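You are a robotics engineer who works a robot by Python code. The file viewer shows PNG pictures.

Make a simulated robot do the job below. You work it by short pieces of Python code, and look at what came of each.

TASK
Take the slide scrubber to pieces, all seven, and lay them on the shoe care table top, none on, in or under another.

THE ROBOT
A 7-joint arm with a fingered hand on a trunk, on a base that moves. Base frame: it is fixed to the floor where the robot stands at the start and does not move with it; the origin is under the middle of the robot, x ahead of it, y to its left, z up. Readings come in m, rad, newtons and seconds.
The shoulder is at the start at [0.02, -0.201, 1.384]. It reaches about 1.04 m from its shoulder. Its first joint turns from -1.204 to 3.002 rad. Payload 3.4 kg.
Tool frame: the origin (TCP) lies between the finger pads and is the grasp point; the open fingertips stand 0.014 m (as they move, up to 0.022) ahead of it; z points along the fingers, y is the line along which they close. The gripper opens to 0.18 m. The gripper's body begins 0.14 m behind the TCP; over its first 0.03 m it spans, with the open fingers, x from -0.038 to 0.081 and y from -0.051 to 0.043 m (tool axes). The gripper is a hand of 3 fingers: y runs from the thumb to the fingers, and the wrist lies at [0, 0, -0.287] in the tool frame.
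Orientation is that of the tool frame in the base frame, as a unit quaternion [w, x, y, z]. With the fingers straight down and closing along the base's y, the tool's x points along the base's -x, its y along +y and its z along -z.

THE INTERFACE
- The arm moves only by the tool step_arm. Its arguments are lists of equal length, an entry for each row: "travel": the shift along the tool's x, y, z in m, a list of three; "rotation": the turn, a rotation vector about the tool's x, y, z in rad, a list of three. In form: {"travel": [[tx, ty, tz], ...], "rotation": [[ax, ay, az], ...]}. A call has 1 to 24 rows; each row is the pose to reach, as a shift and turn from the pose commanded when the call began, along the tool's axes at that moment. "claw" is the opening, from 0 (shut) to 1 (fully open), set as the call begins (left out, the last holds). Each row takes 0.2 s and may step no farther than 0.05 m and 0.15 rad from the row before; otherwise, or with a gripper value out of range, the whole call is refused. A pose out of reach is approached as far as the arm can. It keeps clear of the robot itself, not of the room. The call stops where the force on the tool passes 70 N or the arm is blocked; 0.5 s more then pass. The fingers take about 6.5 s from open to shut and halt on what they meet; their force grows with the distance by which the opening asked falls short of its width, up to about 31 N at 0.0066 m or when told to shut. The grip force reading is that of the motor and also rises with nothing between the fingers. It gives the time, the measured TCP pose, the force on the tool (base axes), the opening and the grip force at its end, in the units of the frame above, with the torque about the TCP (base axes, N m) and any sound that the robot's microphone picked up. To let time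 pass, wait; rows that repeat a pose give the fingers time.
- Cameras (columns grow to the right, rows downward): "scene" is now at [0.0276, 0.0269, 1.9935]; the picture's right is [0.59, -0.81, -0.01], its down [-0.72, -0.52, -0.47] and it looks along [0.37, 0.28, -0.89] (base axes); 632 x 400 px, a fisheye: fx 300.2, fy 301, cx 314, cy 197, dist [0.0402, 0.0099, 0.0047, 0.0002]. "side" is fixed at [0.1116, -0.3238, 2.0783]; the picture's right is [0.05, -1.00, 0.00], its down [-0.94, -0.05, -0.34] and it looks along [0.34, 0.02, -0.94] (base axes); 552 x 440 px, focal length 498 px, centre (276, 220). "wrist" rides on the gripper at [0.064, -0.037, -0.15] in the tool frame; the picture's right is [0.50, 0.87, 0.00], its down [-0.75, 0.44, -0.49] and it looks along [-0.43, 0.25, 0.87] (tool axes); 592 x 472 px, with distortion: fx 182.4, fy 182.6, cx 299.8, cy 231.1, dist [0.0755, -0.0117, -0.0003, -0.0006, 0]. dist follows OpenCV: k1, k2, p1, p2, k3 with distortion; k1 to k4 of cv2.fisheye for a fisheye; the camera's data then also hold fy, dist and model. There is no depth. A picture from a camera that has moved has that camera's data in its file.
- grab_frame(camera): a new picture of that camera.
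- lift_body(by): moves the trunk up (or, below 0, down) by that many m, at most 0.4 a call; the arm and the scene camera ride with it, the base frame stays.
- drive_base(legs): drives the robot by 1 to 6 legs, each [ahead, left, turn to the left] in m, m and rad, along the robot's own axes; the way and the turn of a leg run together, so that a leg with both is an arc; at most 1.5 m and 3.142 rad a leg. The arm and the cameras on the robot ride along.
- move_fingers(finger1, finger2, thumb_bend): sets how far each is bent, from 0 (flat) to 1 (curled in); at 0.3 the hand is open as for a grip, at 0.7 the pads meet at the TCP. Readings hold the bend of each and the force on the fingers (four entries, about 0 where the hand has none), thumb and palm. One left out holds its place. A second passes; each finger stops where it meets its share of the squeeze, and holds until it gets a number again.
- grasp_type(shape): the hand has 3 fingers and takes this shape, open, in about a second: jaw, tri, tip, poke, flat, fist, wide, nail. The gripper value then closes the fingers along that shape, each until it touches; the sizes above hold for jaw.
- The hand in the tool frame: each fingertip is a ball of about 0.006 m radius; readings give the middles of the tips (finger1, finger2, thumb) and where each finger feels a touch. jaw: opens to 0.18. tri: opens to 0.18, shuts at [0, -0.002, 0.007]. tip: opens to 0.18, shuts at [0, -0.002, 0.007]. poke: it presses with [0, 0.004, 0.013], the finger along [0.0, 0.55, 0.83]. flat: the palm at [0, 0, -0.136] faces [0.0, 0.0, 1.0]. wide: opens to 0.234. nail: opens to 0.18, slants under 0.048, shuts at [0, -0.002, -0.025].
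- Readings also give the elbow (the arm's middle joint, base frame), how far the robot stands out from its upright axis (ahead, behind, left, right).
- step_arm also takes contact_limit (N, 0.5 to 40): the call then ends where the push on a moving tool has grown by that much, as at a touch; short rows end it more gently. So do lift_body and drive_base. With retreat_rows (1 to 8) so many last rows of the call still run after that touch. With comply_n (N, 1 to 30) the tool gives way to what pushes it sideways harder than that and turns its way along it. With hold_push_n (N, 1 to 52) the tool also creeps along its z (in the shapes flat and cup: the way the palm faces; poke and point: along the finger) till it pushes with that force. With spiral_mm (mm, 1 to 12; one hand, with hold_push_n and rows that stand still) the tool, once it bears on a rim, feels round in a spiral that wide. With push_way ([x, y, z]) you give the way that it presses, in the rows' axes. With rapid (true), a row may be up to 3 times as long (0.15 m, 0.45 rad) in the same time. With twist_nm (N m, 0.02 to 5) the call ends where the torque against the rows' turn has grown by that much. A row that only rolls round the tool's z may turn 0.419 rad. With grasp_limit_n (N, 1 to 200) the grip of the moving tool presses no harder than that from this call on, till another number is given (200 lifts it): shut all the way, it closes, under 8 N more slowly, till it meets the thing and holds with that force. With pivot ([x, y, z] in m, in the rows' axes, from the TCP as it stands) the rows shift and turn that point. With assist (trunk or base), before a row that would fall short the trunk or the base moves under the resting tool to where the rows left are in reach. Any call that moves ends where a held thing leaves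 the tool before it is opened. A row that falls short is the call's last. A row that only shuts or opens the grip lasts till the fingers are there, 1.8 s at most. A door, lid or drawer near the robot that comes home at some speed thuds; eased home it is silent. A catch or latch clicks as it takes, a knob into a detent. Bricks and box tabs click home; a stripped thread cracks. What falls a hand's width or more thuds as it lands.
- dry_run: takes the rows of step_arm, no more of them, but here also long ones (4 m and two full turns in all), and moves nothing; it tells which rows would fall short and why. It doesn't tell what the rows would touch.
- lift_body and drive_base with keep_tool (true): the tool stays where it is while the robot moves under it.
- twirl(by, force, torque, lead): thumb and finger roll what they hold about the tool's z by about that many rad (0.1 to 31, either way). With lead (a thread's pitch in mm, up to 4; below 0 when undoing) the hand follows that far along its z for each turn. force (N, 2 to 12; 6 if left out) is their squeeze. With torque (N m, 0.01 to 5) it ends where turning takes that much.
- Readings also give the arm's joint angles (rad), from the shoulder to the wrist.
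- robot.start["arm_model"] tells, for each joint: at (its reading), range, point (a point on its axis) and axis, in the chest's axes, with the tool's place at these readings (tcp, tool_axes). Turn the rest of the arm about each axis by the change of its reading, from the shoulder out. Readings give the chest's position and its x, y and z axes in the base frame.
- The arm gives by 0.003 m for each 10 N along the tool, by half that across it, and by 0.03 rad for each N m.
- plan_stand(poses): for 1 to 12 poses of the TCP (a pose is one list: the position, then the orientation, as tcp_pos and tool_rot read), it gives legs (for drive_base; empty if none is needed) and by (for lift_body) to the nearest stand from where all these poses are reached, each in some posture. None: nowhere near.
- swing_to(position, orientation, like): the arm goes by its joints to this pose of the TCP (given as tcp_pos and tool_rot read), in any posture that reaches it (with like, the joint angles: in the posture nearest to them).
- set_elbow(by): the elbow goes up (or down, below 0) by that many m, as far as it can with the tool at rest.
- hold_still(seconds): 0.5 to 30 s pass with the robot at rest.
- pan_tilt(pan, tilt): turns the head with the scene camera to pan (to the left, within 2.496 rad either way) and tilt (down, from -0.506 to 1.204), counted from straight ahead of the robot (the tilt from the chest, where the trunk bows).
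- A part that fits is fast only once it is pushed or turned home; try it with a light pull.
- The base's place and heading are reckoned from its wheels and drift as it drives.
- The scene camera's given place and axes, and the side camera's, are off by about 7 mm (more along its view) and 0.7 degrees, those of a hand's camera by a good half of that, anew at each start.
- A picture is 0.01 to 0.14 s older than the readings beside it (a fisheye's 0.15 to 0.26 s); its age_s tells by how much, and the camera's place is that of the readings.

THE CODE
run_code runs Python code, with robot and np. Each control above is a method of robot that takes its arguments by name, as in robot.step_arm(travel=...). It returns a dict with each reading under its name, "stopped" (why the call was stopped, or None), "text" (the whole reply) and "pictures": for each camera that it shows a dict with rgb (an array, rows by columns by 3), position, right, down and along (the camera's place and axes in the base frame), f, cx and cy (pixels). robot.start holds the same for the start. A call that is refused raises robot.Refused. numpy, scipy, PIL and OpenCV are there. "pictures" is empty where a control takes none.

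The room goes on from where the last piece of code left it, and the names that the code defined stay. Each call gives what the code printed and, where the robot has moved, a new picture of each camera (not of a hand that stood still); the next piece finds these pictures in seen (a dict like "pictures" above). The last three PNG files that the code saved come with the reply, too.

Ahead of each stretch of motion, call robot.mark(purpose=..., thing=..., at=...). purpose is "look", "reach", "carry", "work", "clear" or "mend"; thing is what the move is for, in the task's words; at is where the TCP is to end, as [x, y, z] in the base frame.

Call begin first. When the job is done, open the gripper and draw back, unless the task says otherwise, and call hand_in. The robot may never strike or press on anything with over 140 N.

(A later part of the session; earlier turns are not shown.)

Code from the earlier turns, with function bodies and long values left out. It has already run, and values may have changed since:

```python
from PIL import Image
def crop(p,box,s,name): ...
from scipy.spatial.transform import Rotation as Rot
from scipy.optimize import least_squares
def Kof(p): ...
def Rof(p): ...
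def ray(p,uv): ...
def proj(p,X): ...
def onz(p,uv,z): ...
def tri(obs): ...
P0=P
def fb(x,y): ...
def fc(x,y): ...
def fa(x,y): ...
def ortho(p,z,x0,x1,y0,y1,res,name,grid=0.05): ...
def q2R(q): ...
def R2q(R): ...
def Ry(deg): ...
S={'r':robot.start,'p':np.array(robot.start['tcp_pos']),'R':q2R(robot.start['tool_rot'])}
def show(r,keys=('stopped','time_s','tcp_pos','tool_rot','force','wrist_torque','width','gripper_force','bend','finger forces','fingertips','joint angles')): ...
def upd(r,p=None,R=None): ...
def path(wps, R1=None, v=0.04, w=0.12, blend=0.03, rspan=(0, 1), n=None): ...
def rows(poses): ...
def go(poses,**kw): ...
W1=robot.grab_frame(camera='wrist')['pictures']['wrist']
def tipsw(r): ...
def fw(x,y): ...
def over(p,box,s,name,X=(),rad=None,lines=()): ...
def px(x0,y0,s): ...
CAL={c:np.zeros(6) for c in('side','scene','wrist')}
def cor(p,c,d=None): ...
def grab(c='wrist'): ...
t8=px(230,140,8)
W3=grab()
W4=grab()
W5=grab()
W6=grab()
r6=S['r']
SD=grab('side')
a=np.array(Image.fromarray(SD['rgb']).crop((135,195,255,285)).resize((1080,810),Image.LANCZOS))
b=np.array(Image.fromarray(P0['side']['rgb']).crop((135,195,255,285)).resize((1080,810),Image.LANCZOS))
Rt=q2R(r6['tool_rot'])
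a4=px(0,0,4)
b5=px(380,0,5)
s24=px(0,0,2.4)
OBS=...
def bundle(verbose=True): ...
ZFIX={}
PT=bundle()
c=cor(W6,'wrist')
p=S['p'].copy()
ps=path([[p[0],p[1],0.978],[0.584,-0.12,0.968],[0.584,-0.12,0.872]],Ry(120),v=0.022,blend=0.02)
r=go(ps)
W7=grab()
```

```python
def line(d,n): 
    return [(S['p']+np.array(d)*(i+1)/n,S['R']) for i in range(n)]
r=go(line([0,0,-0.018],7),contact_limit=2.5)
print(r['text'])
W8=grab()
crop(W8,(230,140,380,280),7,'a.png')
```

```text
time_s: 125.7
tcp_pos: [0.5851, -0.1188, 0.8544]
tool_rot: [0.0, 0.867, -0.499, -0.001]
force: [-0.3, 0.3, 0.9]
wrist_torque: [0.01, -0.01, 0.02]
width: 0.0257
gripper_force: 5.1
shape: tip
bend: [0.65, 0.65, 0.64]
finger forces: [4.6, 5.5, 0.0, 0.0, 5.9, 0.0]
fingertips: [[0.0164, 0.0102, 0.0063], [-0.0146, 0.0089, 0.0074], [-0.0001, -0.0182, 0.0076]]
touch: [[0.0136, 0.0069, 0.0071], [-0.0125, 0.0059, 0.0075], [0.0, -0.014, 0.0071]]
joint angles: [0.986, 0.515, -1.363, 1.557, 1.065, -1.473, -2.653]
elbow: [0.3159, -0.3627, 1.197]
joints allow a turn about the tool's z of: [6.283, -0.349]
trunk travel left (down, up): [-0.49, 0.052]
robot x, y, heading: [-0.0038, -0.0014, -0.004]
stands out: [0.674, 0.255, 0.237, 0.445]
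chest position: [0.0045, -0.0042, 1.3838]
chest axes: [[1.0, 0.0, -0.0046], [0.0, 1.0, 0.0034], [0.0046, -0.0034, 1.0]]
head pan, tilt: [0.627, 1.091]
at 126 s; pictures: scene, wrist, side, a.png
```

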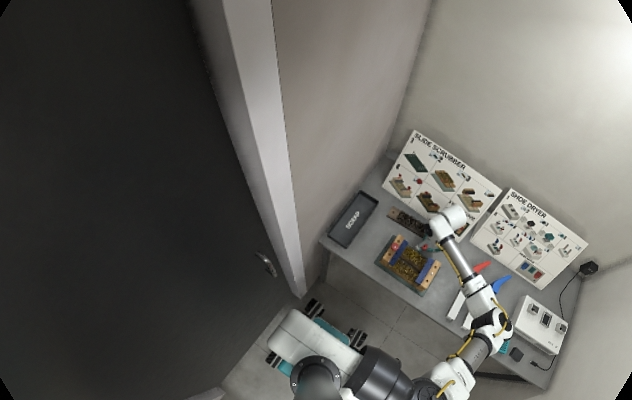

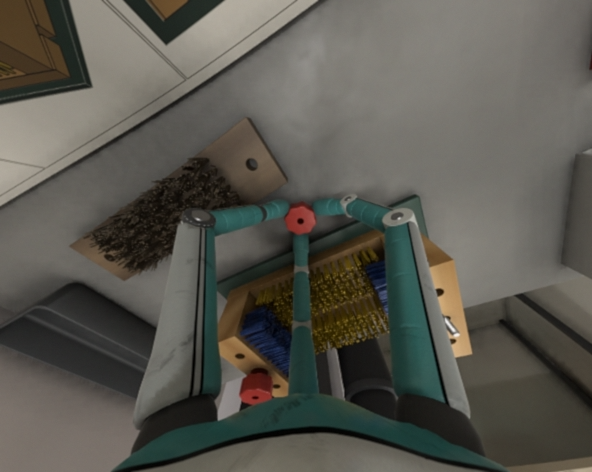

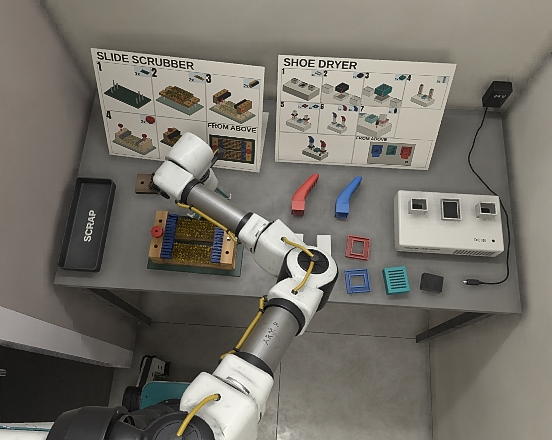

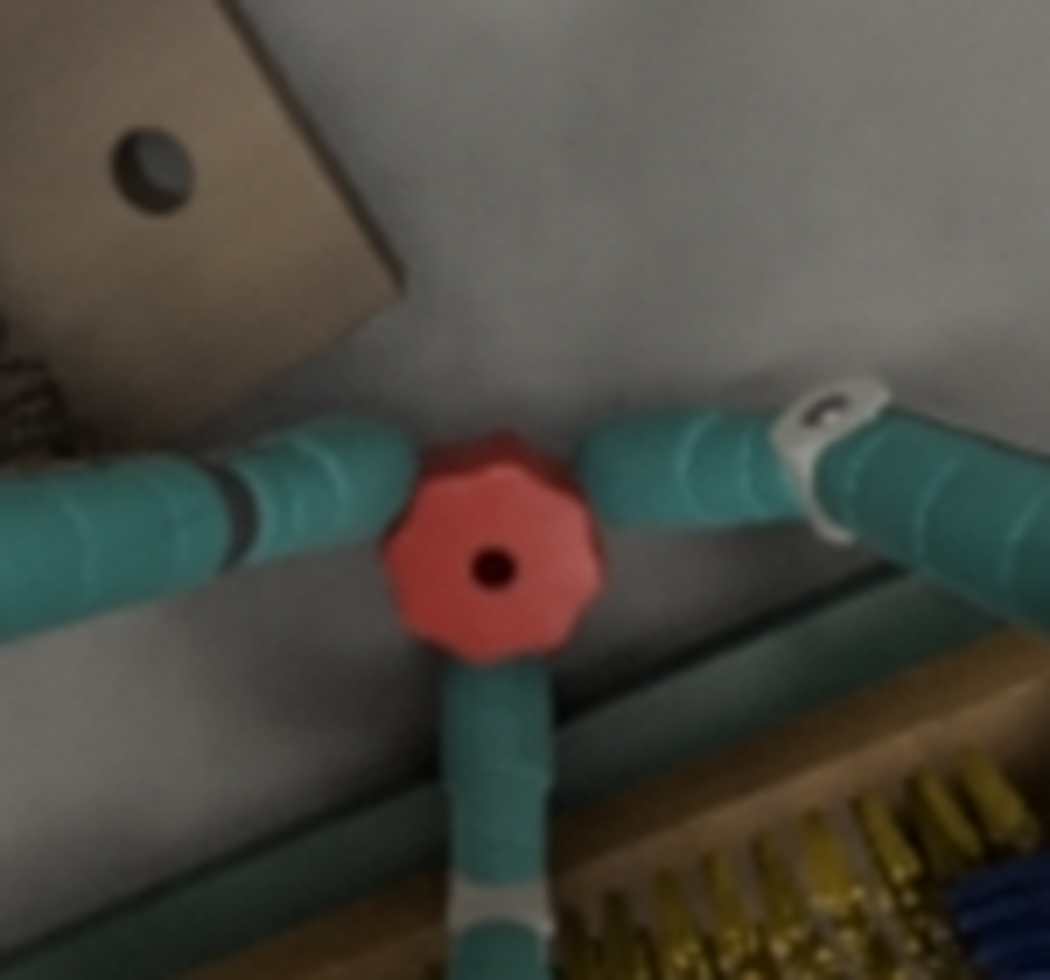

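```python
r=go(line([0,0,-0.007],5),contact_limit=2.0)
print(r['text'])
```

```text
time_s: 126.8
tcp_pos: [0.5848, -0.1188, 0.8541]
tool_rot: [0.0, 0.867, -0.499, -0.001]
force: [-0.2, 0.6, 1.8]
wrist_torque: [0.02, 0.04, -0.01]
width: 0.0262
gripper_force: 7.5
shape: tip
bend: [0.65, 0.65, 0.64]
finger forces: [6.4, 7.8, 0.1, 0.1, 9.1, 0.0]
fingertips: [[0.0163, 0.0096, 0.0062], [-0.0146, 0.0089, 0.0074], [-0.0001, -0.0182, 0.0076]]
touch: [[0.0127, 0.0074, 0.0064], [-0.0122, 0.0057, 0.0068], [-0.0003, -0.0146, 0.0065]]
joint angles: [0.986, 0.515, -1.363, 1.555, 1.065, -1.471, -2.655]
elbow: [0.3159, -0.3627, 1.197]
joints allow a turn about the tool's z of: [6.283, -0.349]
trunk travel left (down, up): [-0.49, 0.052]
robot x, y, heading: [-0.0039, -0.0014, -0.004]
stands out: [0.674, 0.255, 0.237, 0.445]
chest position: [0.0041, -0.0039, 1.3838]
chest axes: [[1.0, 0.0, -0.0044], [0.0, 1.0, 0.0033], [0.0044, -0.0033, 1.0]]
head pan, tilt: [0.627, 1.089]
stopped in row 3: the force on the tool changed by as much as was asked; the commanded pose now lies on the row's line, as far along as the tool got
at 127 s; pictures: scene, wrist, side
```

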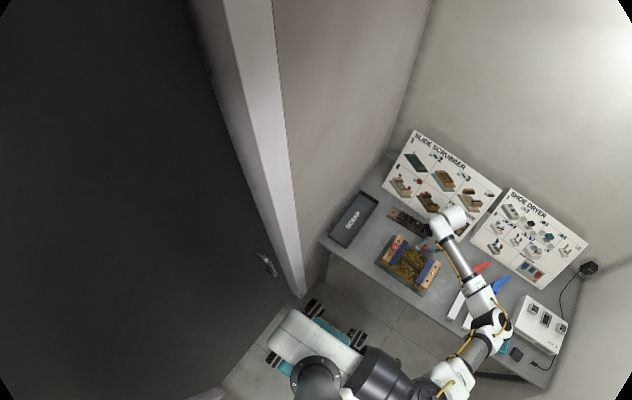

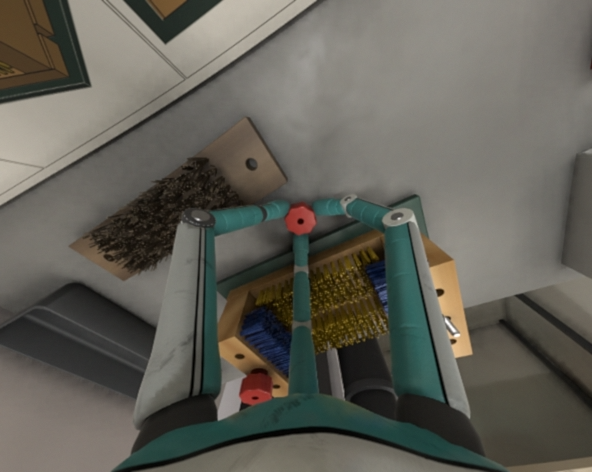

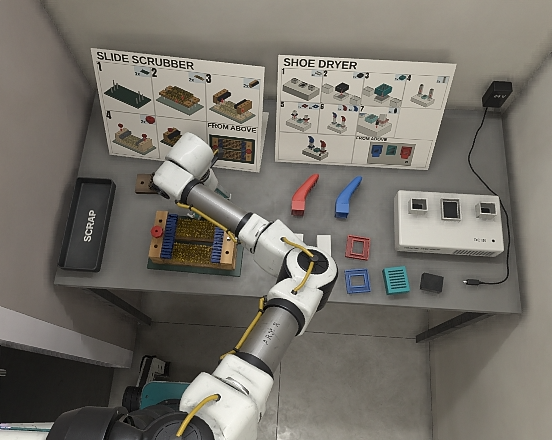

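```python
robot.mark(purpose="clear",thing="right red knob of the slide scrubber",at=[0.585,-0.119,0.93])
r=go([(S['p'],S['R'])],claw=0.225); show(r,('stopped','width','finger forces','force'))
def spin(ps,R1,i0,i1=None):
    n=len(ps); i1=n if i1 is None else i1; m=i1-i0
    w=np.minimum(1,np.minimum(np.arange(m)+1,m-np.arange(m))/2.5); u=np.r_[np.zeros(i0),np.cumsum(w)/w.sum(),np.ones(n-i1)]
    rv=(R1*S['R'].inv()).as_rotvec(); assert np.diff(np.r_[0,u]).max()*np.linalg.norm(rv)<0.149
    return [(ps[i][0],Rot.from_rotvec(rv*u[i])*S['R']) for i in range(n)]
if max(r['finger forces'])<0.8:
    robot.mark(purpose="reach",thing="left red knob of the slide scrubber",at=[0.482,-0.012,0.9315])
    p=S['p'].copy()
    ps=spin(path([[p[0],p[1],0.975],[0.482,-0.012,0.985],[0.482,-0.012,0.958]],n=24,blend=0.035),Ry(0),7)
    r=go(ps); print(r['text'])
    W9=grab()
    over(cor(W9,'wrist'),(230,140,380,280),8,'a.png',[PT['knobL'],PT['holeLf'],PT['holeLn']],0.006)
```

```text
stopped : None
width : 0.0407
finger forces : [0.0, 5.0, 0.1, 0.1, 0.0, 0.0]
force : [6.2, -2.0, 0.1]
at 128 s; pictures: scene, wrist, side
```

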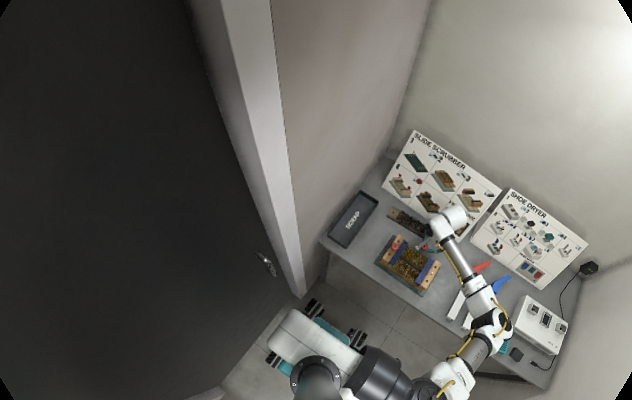

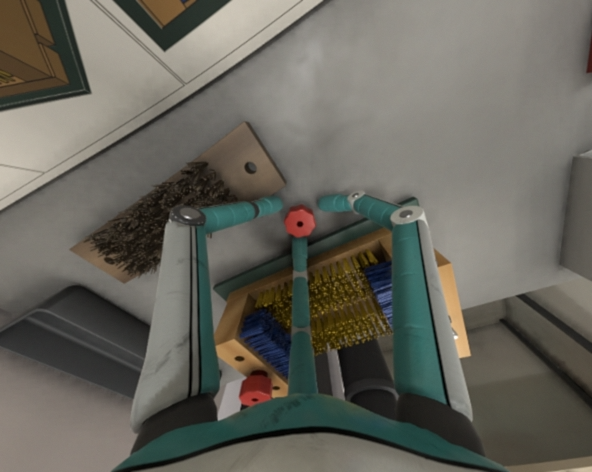

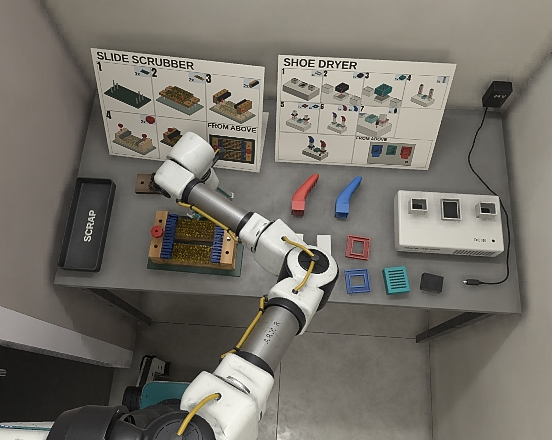

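```python
print(r['text'])
def touchw(r): return [None if (t is None or isinstance(t,str)) else np.array(r['tcp_pos'])+q2R(r['tool_rot']).apply(t) for t in r.get('touch',[])]
print(r.get('touch')); 
try: print(touchw(r))
except Exception as e: print(e)
W9=grab(); crop(W9,(180,110,440,370),4.5,'a.png')
```

```text
time_s: 128.5
tcp_pos: [0.5858, -0.1213, 0.854]
tool_rot: [0.001, 0.865, -0.501, -0.001]
force: [6.2, -2.0, 0.1]
mean force: [1.89, -0.75, 0.64]
wrist_torque: [0.05, 0.16, -0.04]
width: 0.0407
gripper_force: 0.1
shape: tip
bend: [0.61, 0.62, 0.61]
finger forces: [0.0, 5.0, 0.1, 0.1, 0.0, 0.0]
fingertips: [[0.0225, 0.0134, 0.0065], [-0.0226, 0.0107, 0.0066], [0.0001, -0.0259, 0.0067]]
touch: [-, [-0.0486, 0.0311, -0.0283], -]
joint angles: [0.986, 0.515, -1.361, 1.552, 1.065, -1.473, -2.655]
elbow: [0.3143, -0.3622, 1.1984]
joints allow a turn about the tool's z of: [6.283, -0.349]
trunk travel left (down, up): [-0.49, 0.052]
robot x, y, heading: [-0.0037, -0.0014, -0.004]
stands out: [0.676, 0.256, 0.237, 0.446]
chest position: [0.0052, -0.006, 1.383]
chest axes: [[1.0, 0.0, -0.0054], [0.0, 1.0, 0.0038], [0.0054, -0.0038, 1.0]]
head pan, tilt: [0.627, 1.089]
[None, [-0.0486, 0.0311, -0.0283], None]
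[None, array([ 0.5347, -0.0946,  0.8824]), None]
at 128 s; pictures: a.png
```

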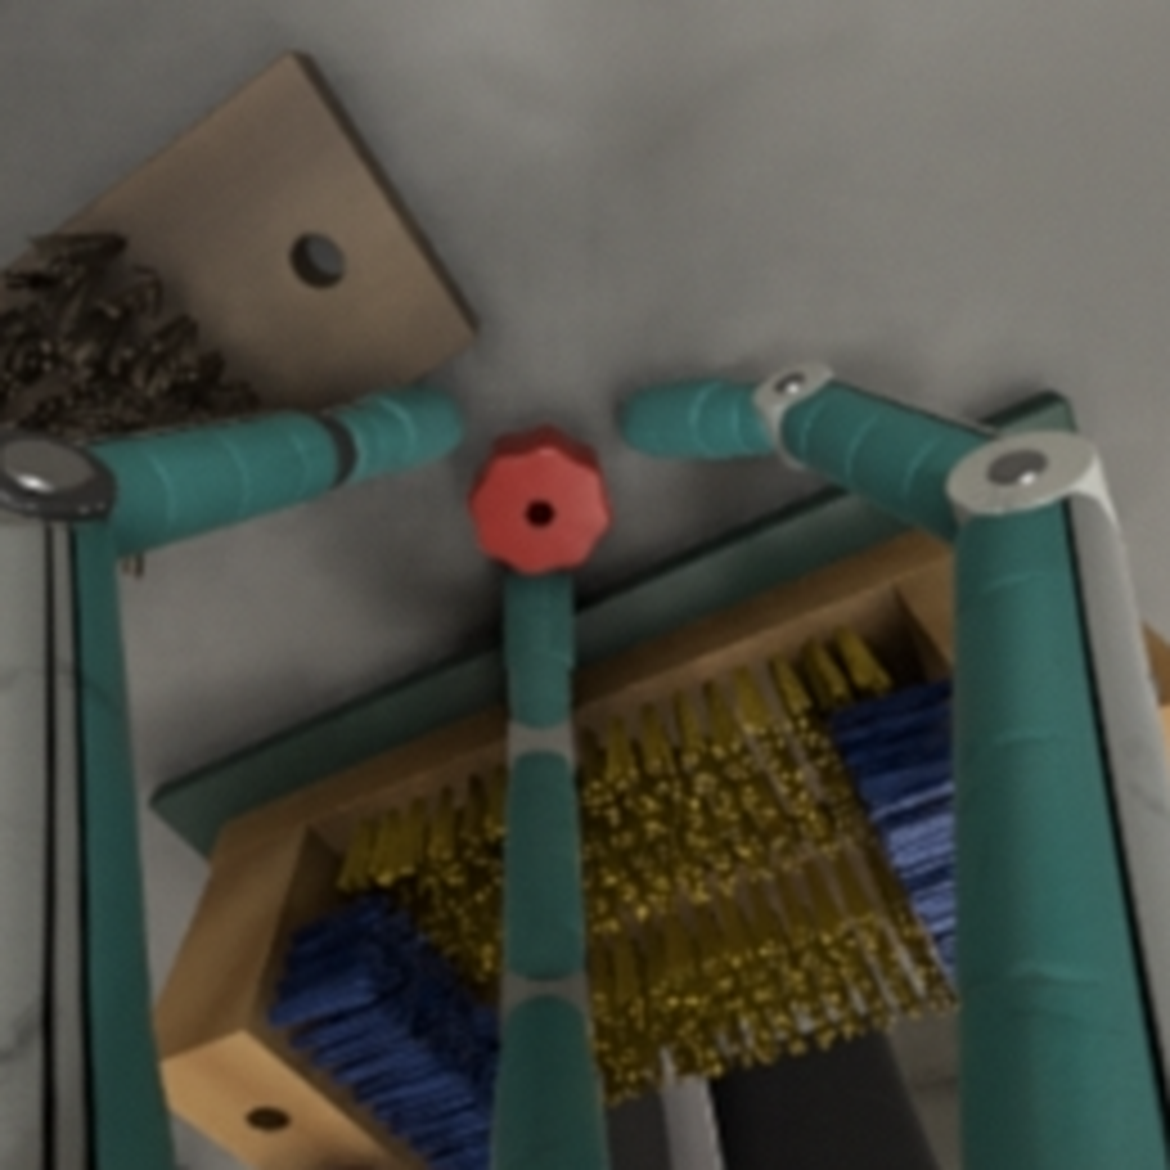

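```python
robot.mark(purpose="reach",thing="left red knob of the slide scrubber",at=[0.482,-0.012,0.9315])
p=S['p'].copy()
ps=spin(path([[p[0]+0.001,p[1],0.975],[0.482,-0.012,0.985],[0.482,-0.012,0.958]],n=24,blend=0.035),Ry(0),7)
r=go(ps); print(r['text'])
W10=grab()
over(cor(W10,'wrist'),(230,140,380,280),8,'a.png',[PT['knobL'],PT['holeLf'],PT['holeLn']],0.006)
```

```text
time_s: 133.8
tcp_pos: [0.4799, -0.0085, 0.9594]
tool_rot: [0.0, 0.0, 1.0, 0.0]
force: [0.3, 0.9, 0.5]
wrist_torque: [0.0, 0.0, 0.02]
width: 0.0411
gripper_force: 0.0
shape: tip
bend: [0.61, 0.61, 0.61]
finger forces: [0.0, 0.0, 0.1, 0.1, 0.1, 0.0]
fingertips: [[0.0225, 0.0134, 0.0065], [-0.0244, 0.0139, 0.0064], [0.0001, -0.0259, 0.0067]]
joint angles: [0.972, 0.436, -1.276, 1.97, 1.07, -1.784, -0.173]
elbow: [0.3233, -0.3382, 1.1897]
joints allow a turn about the tool's z of: [3.316, -2.967]
trunk travel left (down, up): [-0.49, 0.052]
robot x, y, heading: [-0.0038, -0.0014, -0.004]
stands out: [0.548, 0.255, 0.237, 0.411]
chest position: [0.0047, -0.0041, 1.3849]
chest axes: [[1.0, 0.0, -0.0044], [0.0, 1.0, 0.0029], [0.0044, -0.0029, 1.0]]
head pan, tilt: [0.627, 1.089]
at 134 s; pictures: scene, wrist, side, a.png
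```

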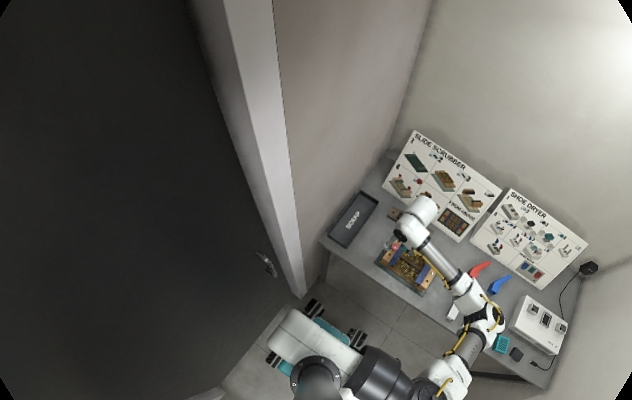

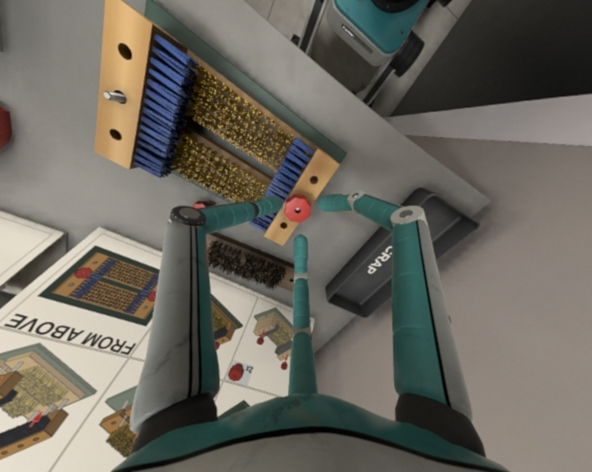

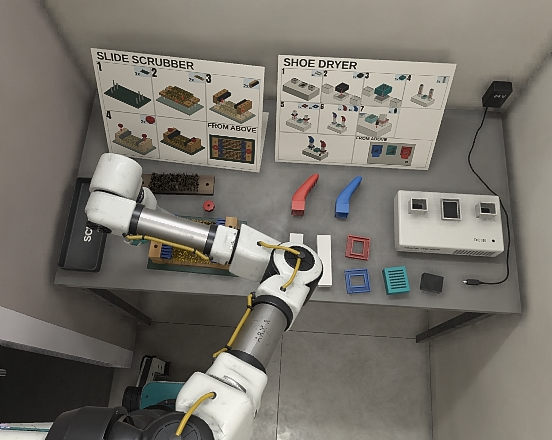

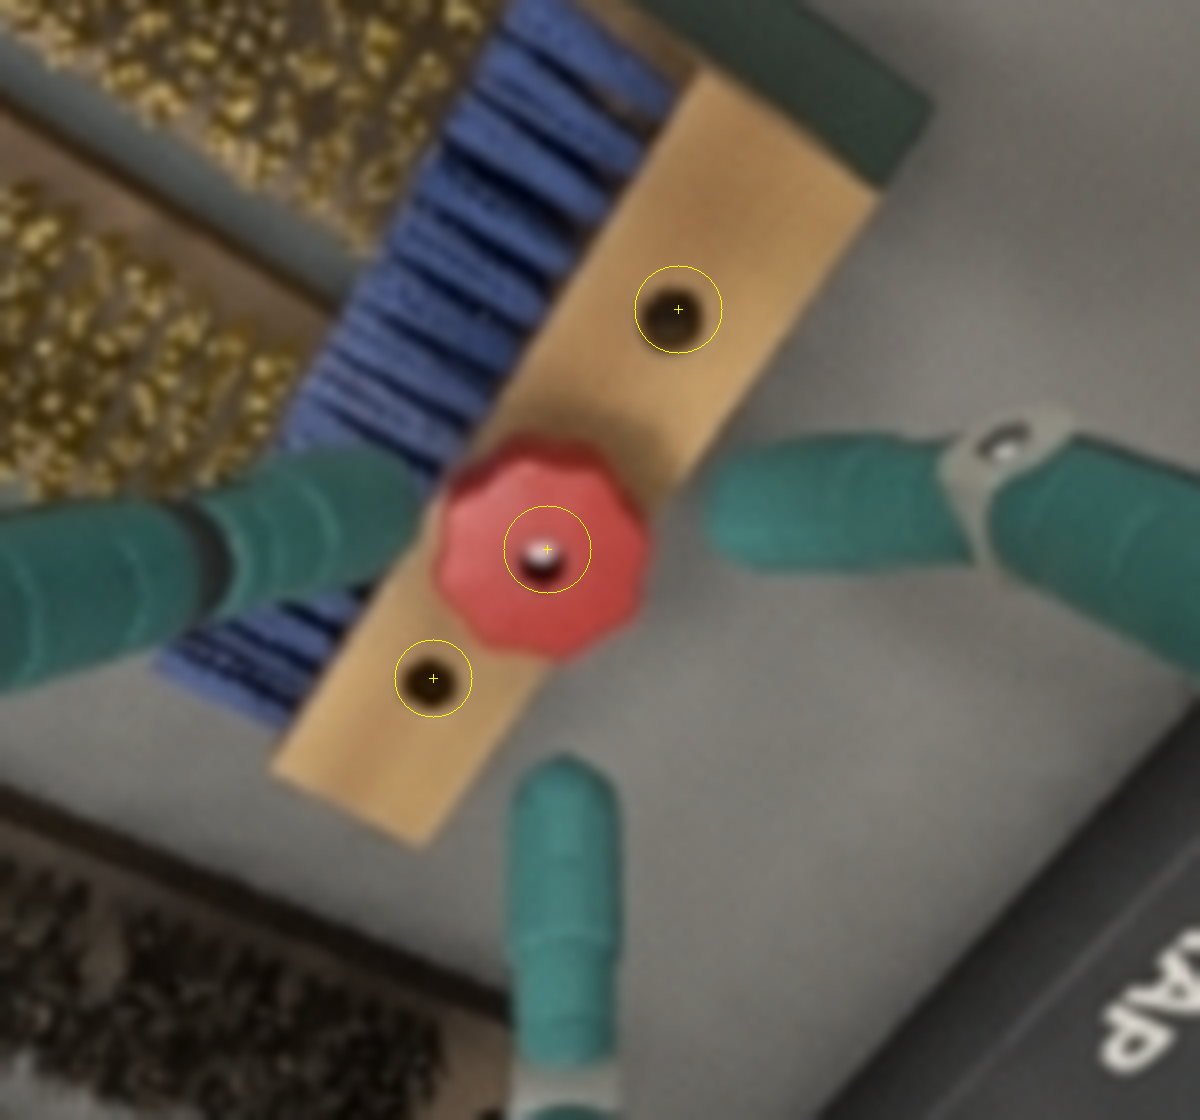

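```python
kL=onz(cor(W10,'wrist'),t8(542,561),0.9315)
bias=onz(cor(W3,'wrist'),t8(574,649),0.9315)-np.array([0.4759,-0.1889,0.9315])
print(kL,bias)
tg=kL-bias*0.7; tg[2]=0.9315
robot.mark(purpose="reach",thing="left red knob of the slide scrubber",at=tg.tolist())
r=go(path([[tg[0],tg[1],0.949],tg],Ry(0),v=0.012,blend=0.005),contact_limit=5)
show(r,('stopped','tcp_pos','force','finger forces'))
if not r['stopped'] and max(r['finger forces'])<1:
    r=go([(S['p'],S['R'])],claw=0.0,grasp_limit_n=8); print(r['text'])
W11=grab(); crop(W11,(230,140,380,280),8,'a.png')
```

```text
[ 0.4841 -0.0112  0.9315] [0.0018 0.0014 0.    ]
stopped : None
tcp_pos : [0.4829, -0.0141, 0.9309]
force : [-0.3, 0.7, -0.2]
finger forces : [0.0, 0.0, 0.0, 0.1, 0.0, 0.0]
time_s: 137.1
tcp_pos: [0.4831, -0.0139, 0.9306]
tool_rot: [0.0, 0.0, 1.0, 0.0]
force: [0.7, -0.1, 0.1]
mean force: [0.25, 0.03, 0.06]
wrist_torque: [0.03, 0.03, 0.04]
width: 0.0253
gripper_force: 6.0
shape: tip
bend: [0.64, 0.64, 0.65]
finger forces: [5.5, 5.6, 0.0, 0.0, 4.7, 0.1]
fingertips: [[0.0169, 0.009, 0.0067], [-0.0169, 0.01, 0.0069], [-0.0006, -0.0173, 0.0062]]
touch: [[0.0123, 0.0081, 0.0071], [-0.0131, 0.0083, 0.007], [-0.0005, -0.0115, 0.0058]]
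joint angles: [0.941, 0.443, -1.302, 1.934, 1.026, -1.733, -0.202]
elbow: [0.3157, -0.3374, 1.1802]
joints allow a turn about the tool's z of: [3.316, -2.967]
trunk travel left (down, up): [-0.49, 0.052]
robot x, y, heading: [-0.0038, -0.0014, -0.004]
stands out: [0.547, 0.255, 0.237, 0.412]
chest position: [0.0048, -0.004, 1.3849]
chest axes: [[1.0, 0.0, -0.0045], [0.0, 1.0, 0.0028], [0.0045, -0.0028, 1.0]]
head pan, tilt: [0.627, 1.089]
at 137 s; pictures: scene, wrist, side, a.png
```

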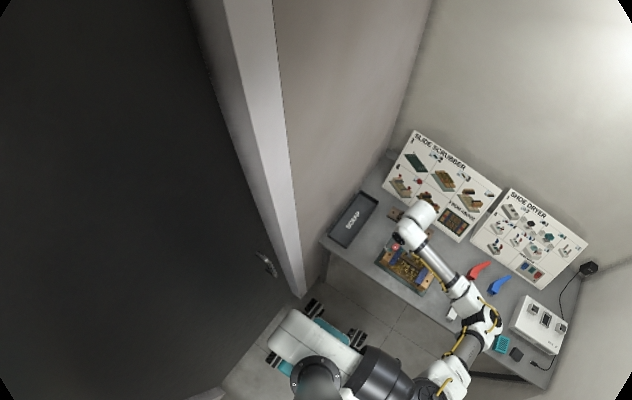

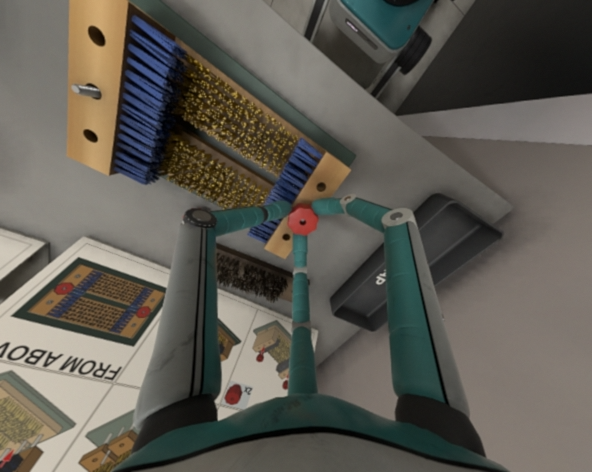

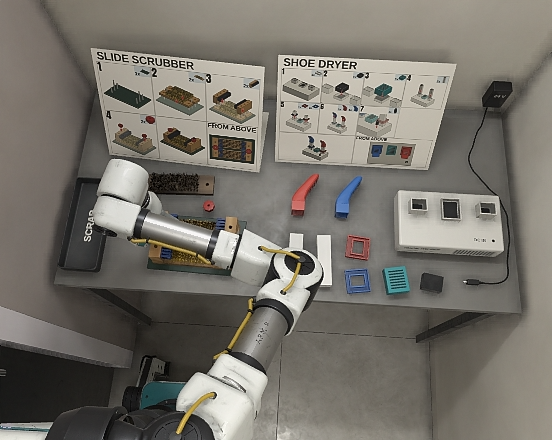

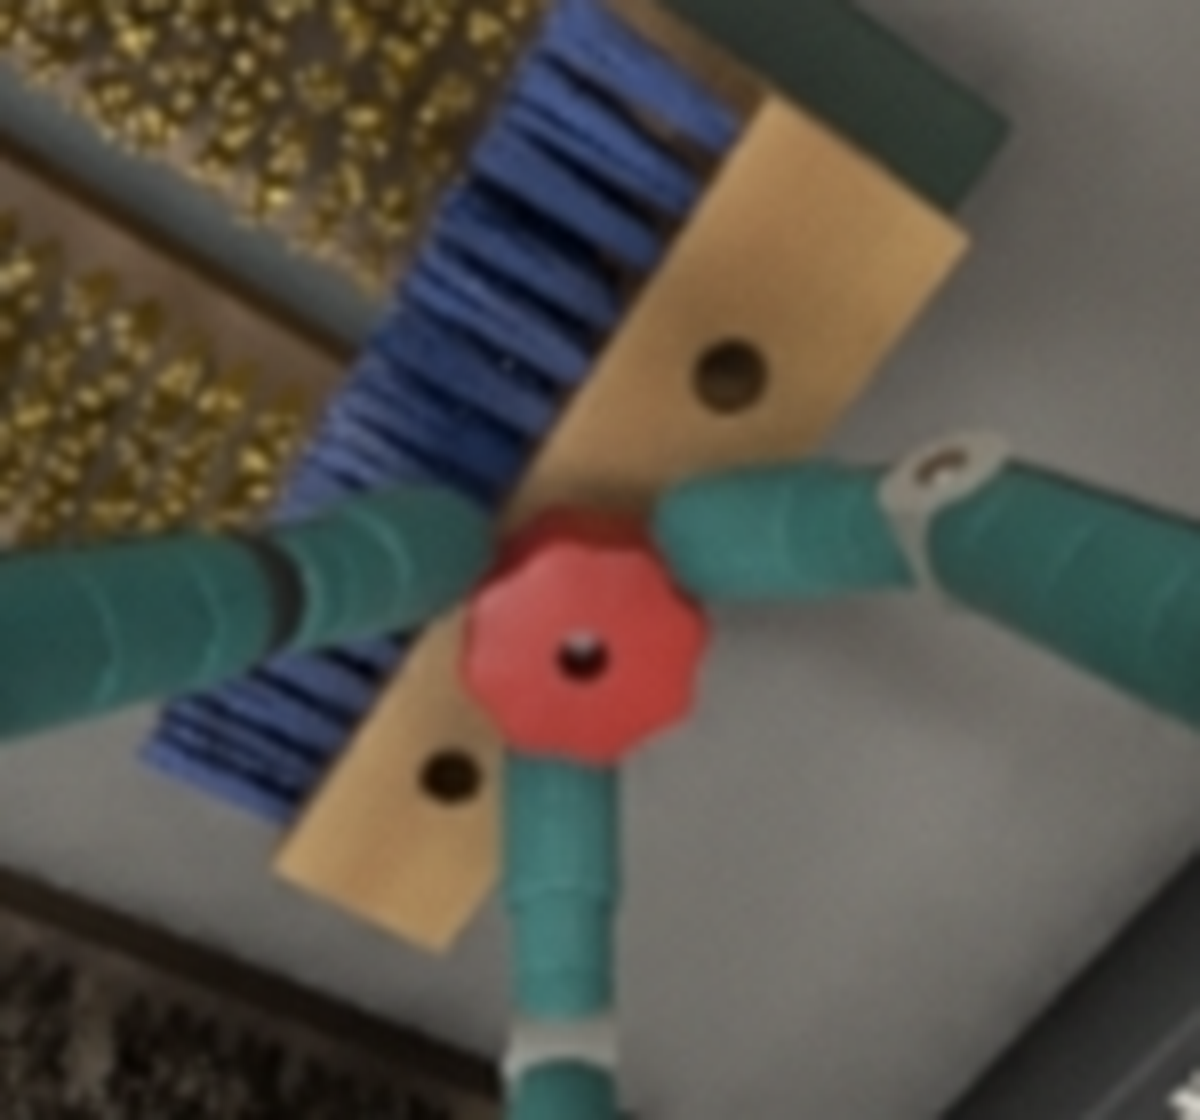

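```python
robot.mark(purpose="work",thing="left red knob of the slide scrubber",at=[0.483,-0.013,0.938])
r=upd(robot.twirl(by=-31,force=8,lead=-1.0))
print(r['text'])
W12=grab(); crop(W12,(230,140,380,280),8,'a.png')
```

```text
time_s: 206.3
tcp_pos: [0.4834, -0.0109, 0.933]
tool_rot: [0.002, 0.965, -0.261, -0.007]
force: [0.9, -0.2, 0.4]
mean force: [-0.29, 0.08, -0.11]
wrist_torque: [0.0, 0.01, -0.01]
width: 0.0352
gripper_force: 0.0
shape: tip
bend: [0.62, 0.62, 0.62]
finger forces: [0.0, 0.0, 0.0, 0.1, 0.1, 0.0]
fingertips: [[0.0213, 0.0136, 0.0072], [-0.0197, 0.011, 0.0068], [-0.0008, -0.0239, 0.0064]]
joint angles: [1.185, 0.476, -1.569, 1.93, 1.197, -1.531, -2.723]
elbow: [0.3505, -0.3511, 1.2505]
trunk travel left (down, up): [-0.491, 0.052]
robot x, y, heading: [-0.0038, -0.0014, -0.004]
stands out: [0.586, 0.255, 0.237, 0.415]
chest position: [0.0048, -0.0042, 1.3849]
chest axes: [[1.0, 0.0, -0.0045], [0.0, 1.0, 0.0029], [0.0045, -0.0029, 1.0]]
head pan, tilt: [0.627, 1.089]
fingers rolled: -18.326
strokes: 7
at 206 s; pictures: scene, wrist, side, a.png
```

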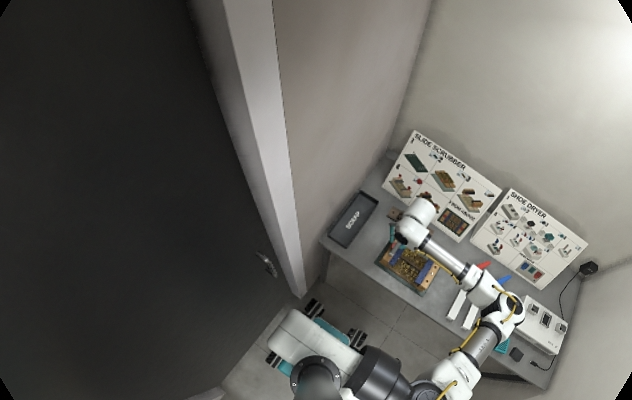

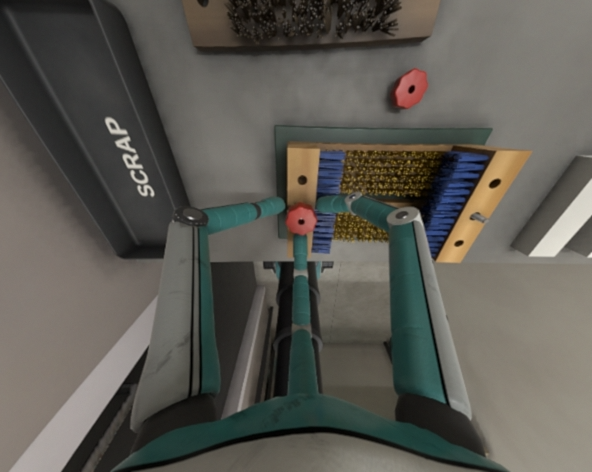

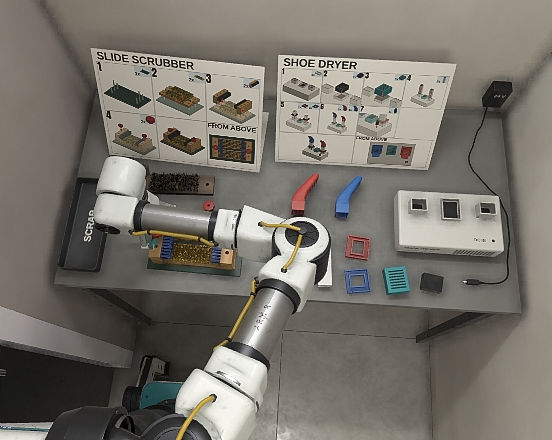

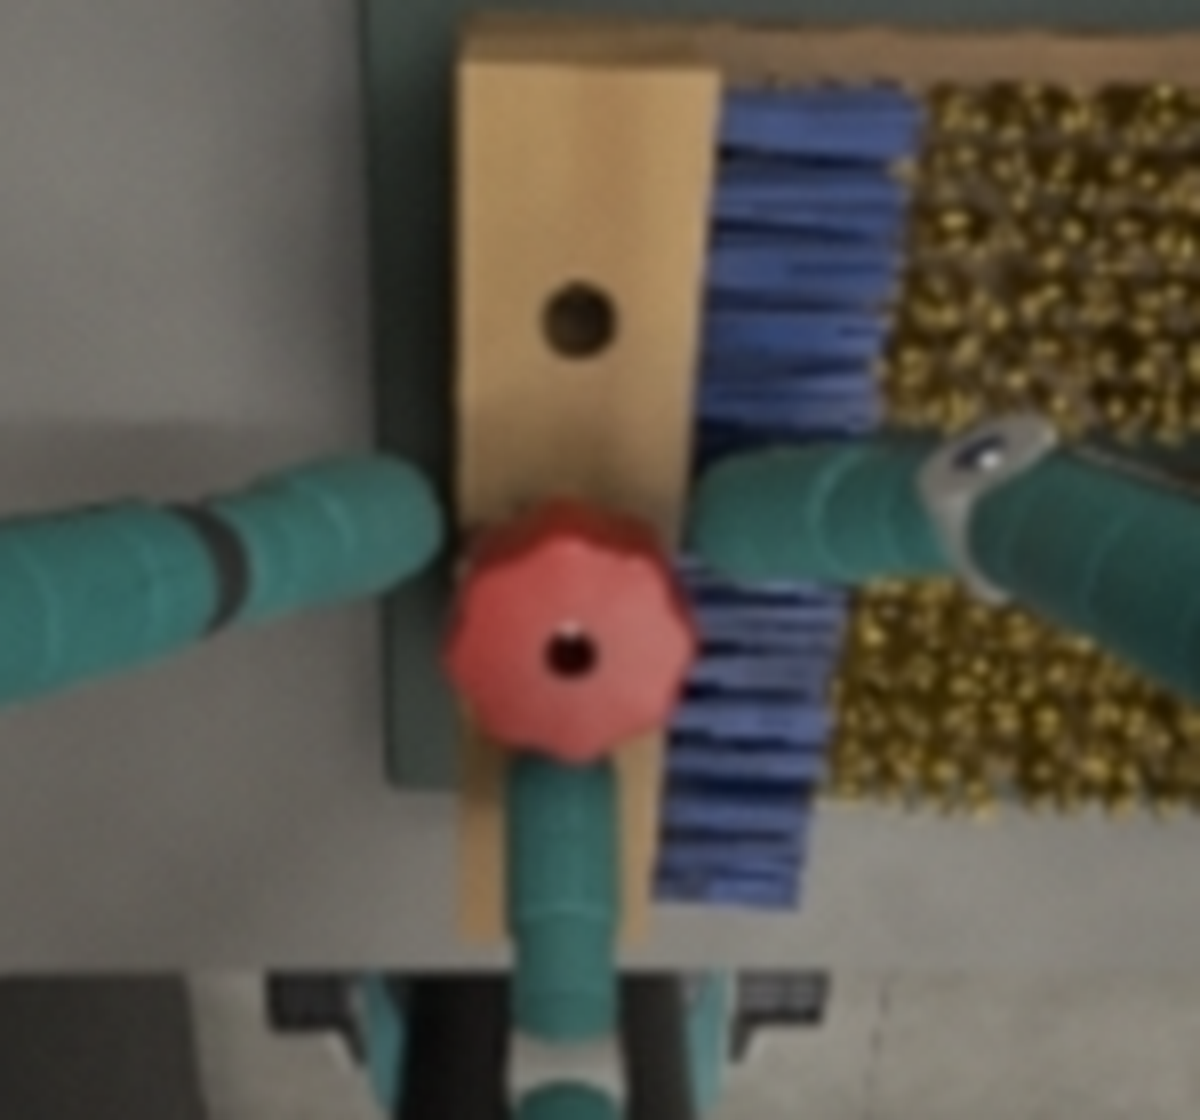

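```python
r=upd(robot.twirl(by=-31,force=8,lead=-1.0))
print(r['text'])
W13=grab(); crop(W13,(230,140,380,280),8,'a.png')
```

```text
time_s: 243.5
tcp_pos: [0.4839, -0.0121, 0.9393]
tool_rot: [-0.001, 0.965, -0.261, -0.004]
force: [-0.5, 0.7, 0.9]
wrist_torque: [0.02, 0.0, -0.01]
width: 0.0249
gripper_force: 7.7
shape: tip
bend: [0.65, 0.64, 0.64]
finger forces: [7.2, 7.0, 0.1, 0.0, 7.6, 0.1]
fingertips: [[0.0144, 0.0085, 0.0069], [-0.0154, 0.0104, 0.0074], [-0.0001, -0.0172, 0.0066]]
touch: [[0.0122, 0.0075, 0.0068], [-0.0132, 0.0069, 0.0067], [0.0014, -0.0142, 0.0073]]
joint angles: [1.178, 0.482, -1.548, 1.946, 1.194, -1.55, -2.719]
elbow: [0.3485, -0.3515, 1.2485]
trunk travel left (down, up): [-0.491, 0.052]
robot x, y, heading: [-0.0038, -0.0014, -0.004]
stands out: [0.585, 0.255, 0.237, 0.418]
chest position: [0.0048, -0.0042, 1.3849]
chest axes: [[1.0, 0.0, -0.0045], [0.0, 1.0, 0.003], [0.0045, -0.003, 1.0]]
head pan, tilt: [0.627, 1.089]
fingers rolled: -9.425
strokes: 4
stopped: it has come off its thread and is still held
at 243 s; pictures: scene, wrist, side, a.png
```

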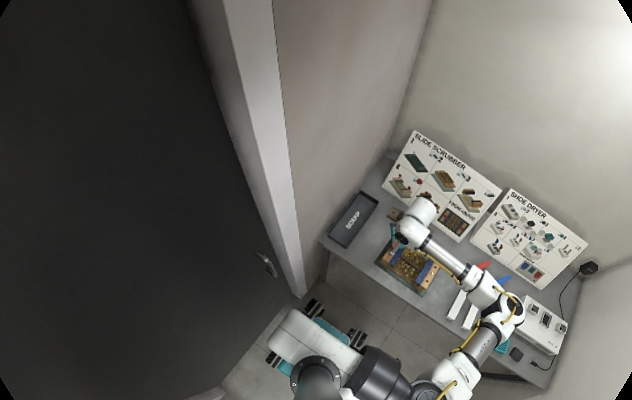

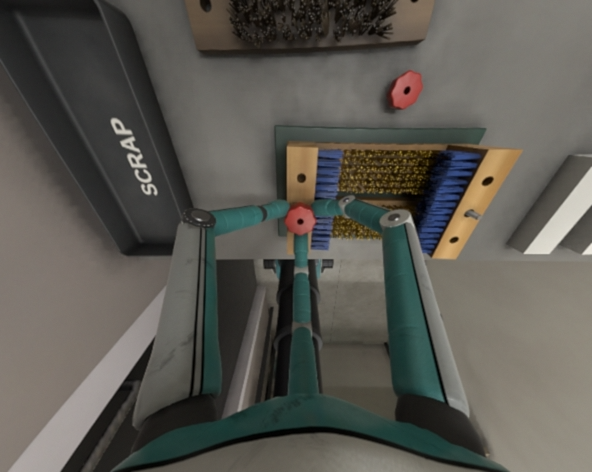

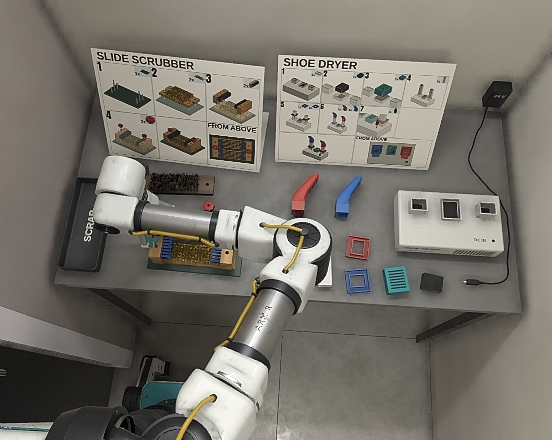

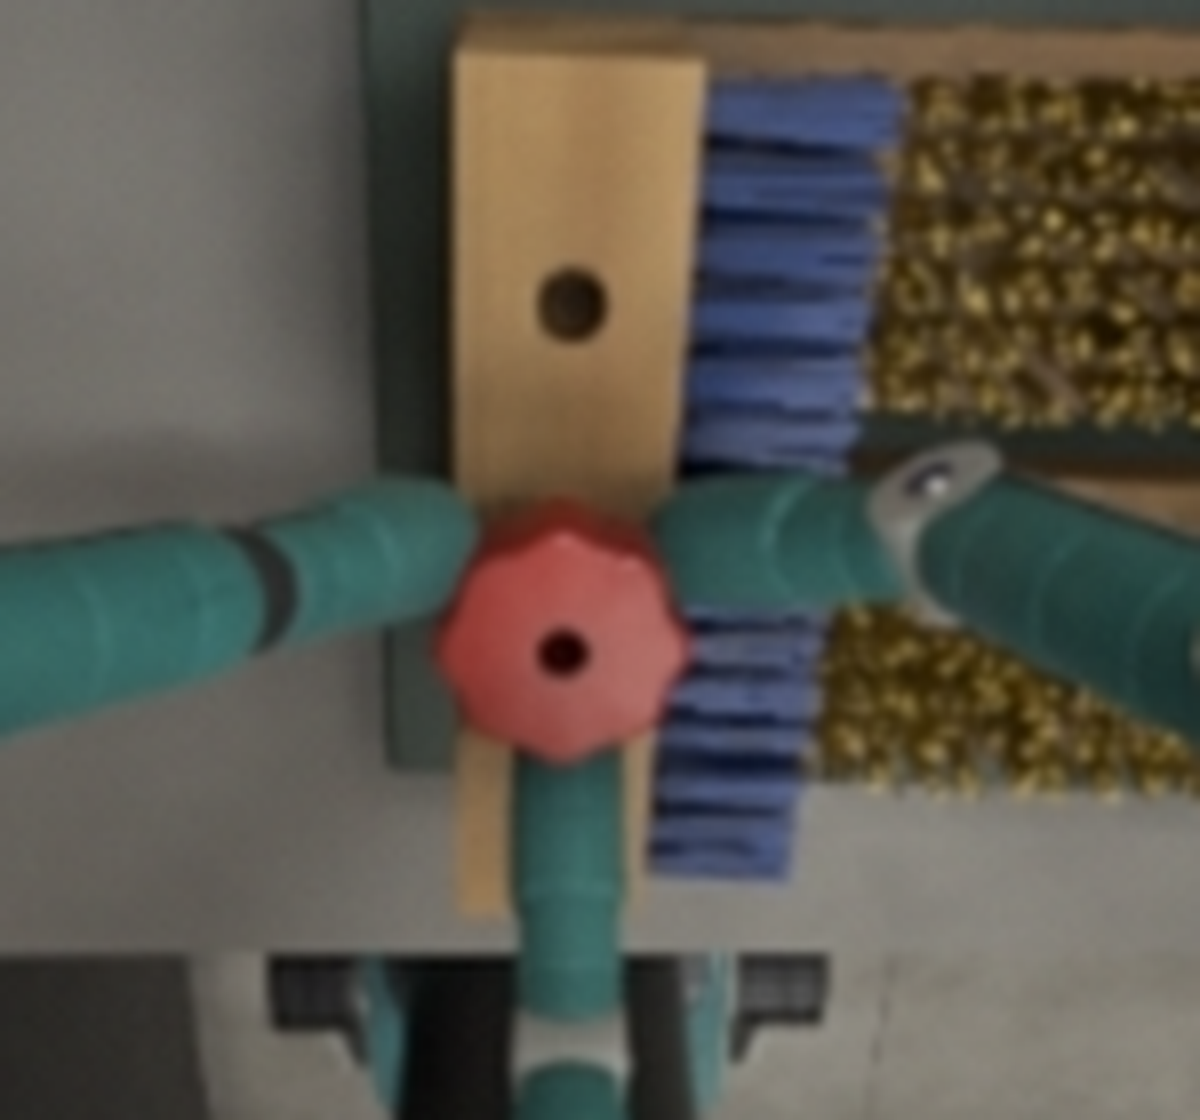

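```python
robot.mark(purpose="carry",thing="left red knob of the slide scrubber",at=[0.586,-0.075,0.855])
p=S['p'].copy()
ps=spin(path([[p[0],p[1],0.98],[0.586,-0.075,0.97],[0.586,-0.075,0.864]],n=20,blend=0.02),Ry(63),3,16)
print(robot.dry_run(**rows(ps))['text'])
r=go(ps); show(r,('stopped','tcp_pos','force','finger forces'))
if not r['stopped'] and np.linalg.norm(r['force'])<2.5:
    d=np.array([0.586,-0.075,0.850])-S['p']; d[:2]=np.clip(d[:2],-.002,.002)
    r=go(line(d,7),contact_limit=2.0); print(r['text'])
W14=grab(); crop(W14,(180,110,440,370),4.5,'a.png')
```

```text
every row is in reach
fingertips at the last pose, as now bent (base frame): [[0.571, -0.083, 0.858], [0.584, -0.055, 0.858], [0.602, -0.082, 0.858]]
stopped : None
tcp_pos : [0.5859, -0.0734, 0.8643]
force : [-0.8, -0.1, -0.2]
finger forces : [7.1, 7.1, 0.0, 0.0, 7.7, 0.1]
time_s: 249.7
tcp_pos: [0.5867, -0.0751, 0.8556]
tool_rot: [-0.001, -0.524, 0.852, 0.0]
force: [-0.3, -0.4, 2.0]
wrist_torque: [-0.02, 0.04, 0.0]
width: 0.0254
gripper_force: 8.0
shape: tip
bend: [0.65, 0.64, 0.64]
finger forces: [7.7, 6.8, 0.1, 0.1, 8.1, 0.1]
fingertips: [[0.0144, 0.0085, 0.0069], [-0.0154, 0.0104, 0.0074], [-0.0001, -0.0172, 0.0066]]
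touch: [[0.0126, 0.0074, 0.0067], [-0.0132, 0.0085, 0.0068], [0.0014, -0.0138, 0.0059]]
joint angles: [1.018, 0.433, -1.408, 1.515, 1.072, -1.466, -1.606]
elbow: [0.3298, -0.3339, 1.1971]
joints allow a turn about the tool's z of: [5.585, -1.396]
trunk travel left (down, up): [-0.491, 0.051]
robot x, y, heading: [-0.0038, -0.0014, -0.004]
stands out: [0.654, 0.255, 0.237, 0.413]
chest position: [0.0047, -0.0043, 1.3849]
chest axes: [[1.0, 0.0, -0.0044], [0.0, 1.0, 0.003], [0.0044, -0.003, 1.0]]
head pan, tilt: [0.627, 1.089]
stopped in row 7: the force on the tool changed by as much as was asked; the commanded pose now lies on the row's line, as far along as the tool got
at 250 s; pictures: scene, wrist, side, a.png
```

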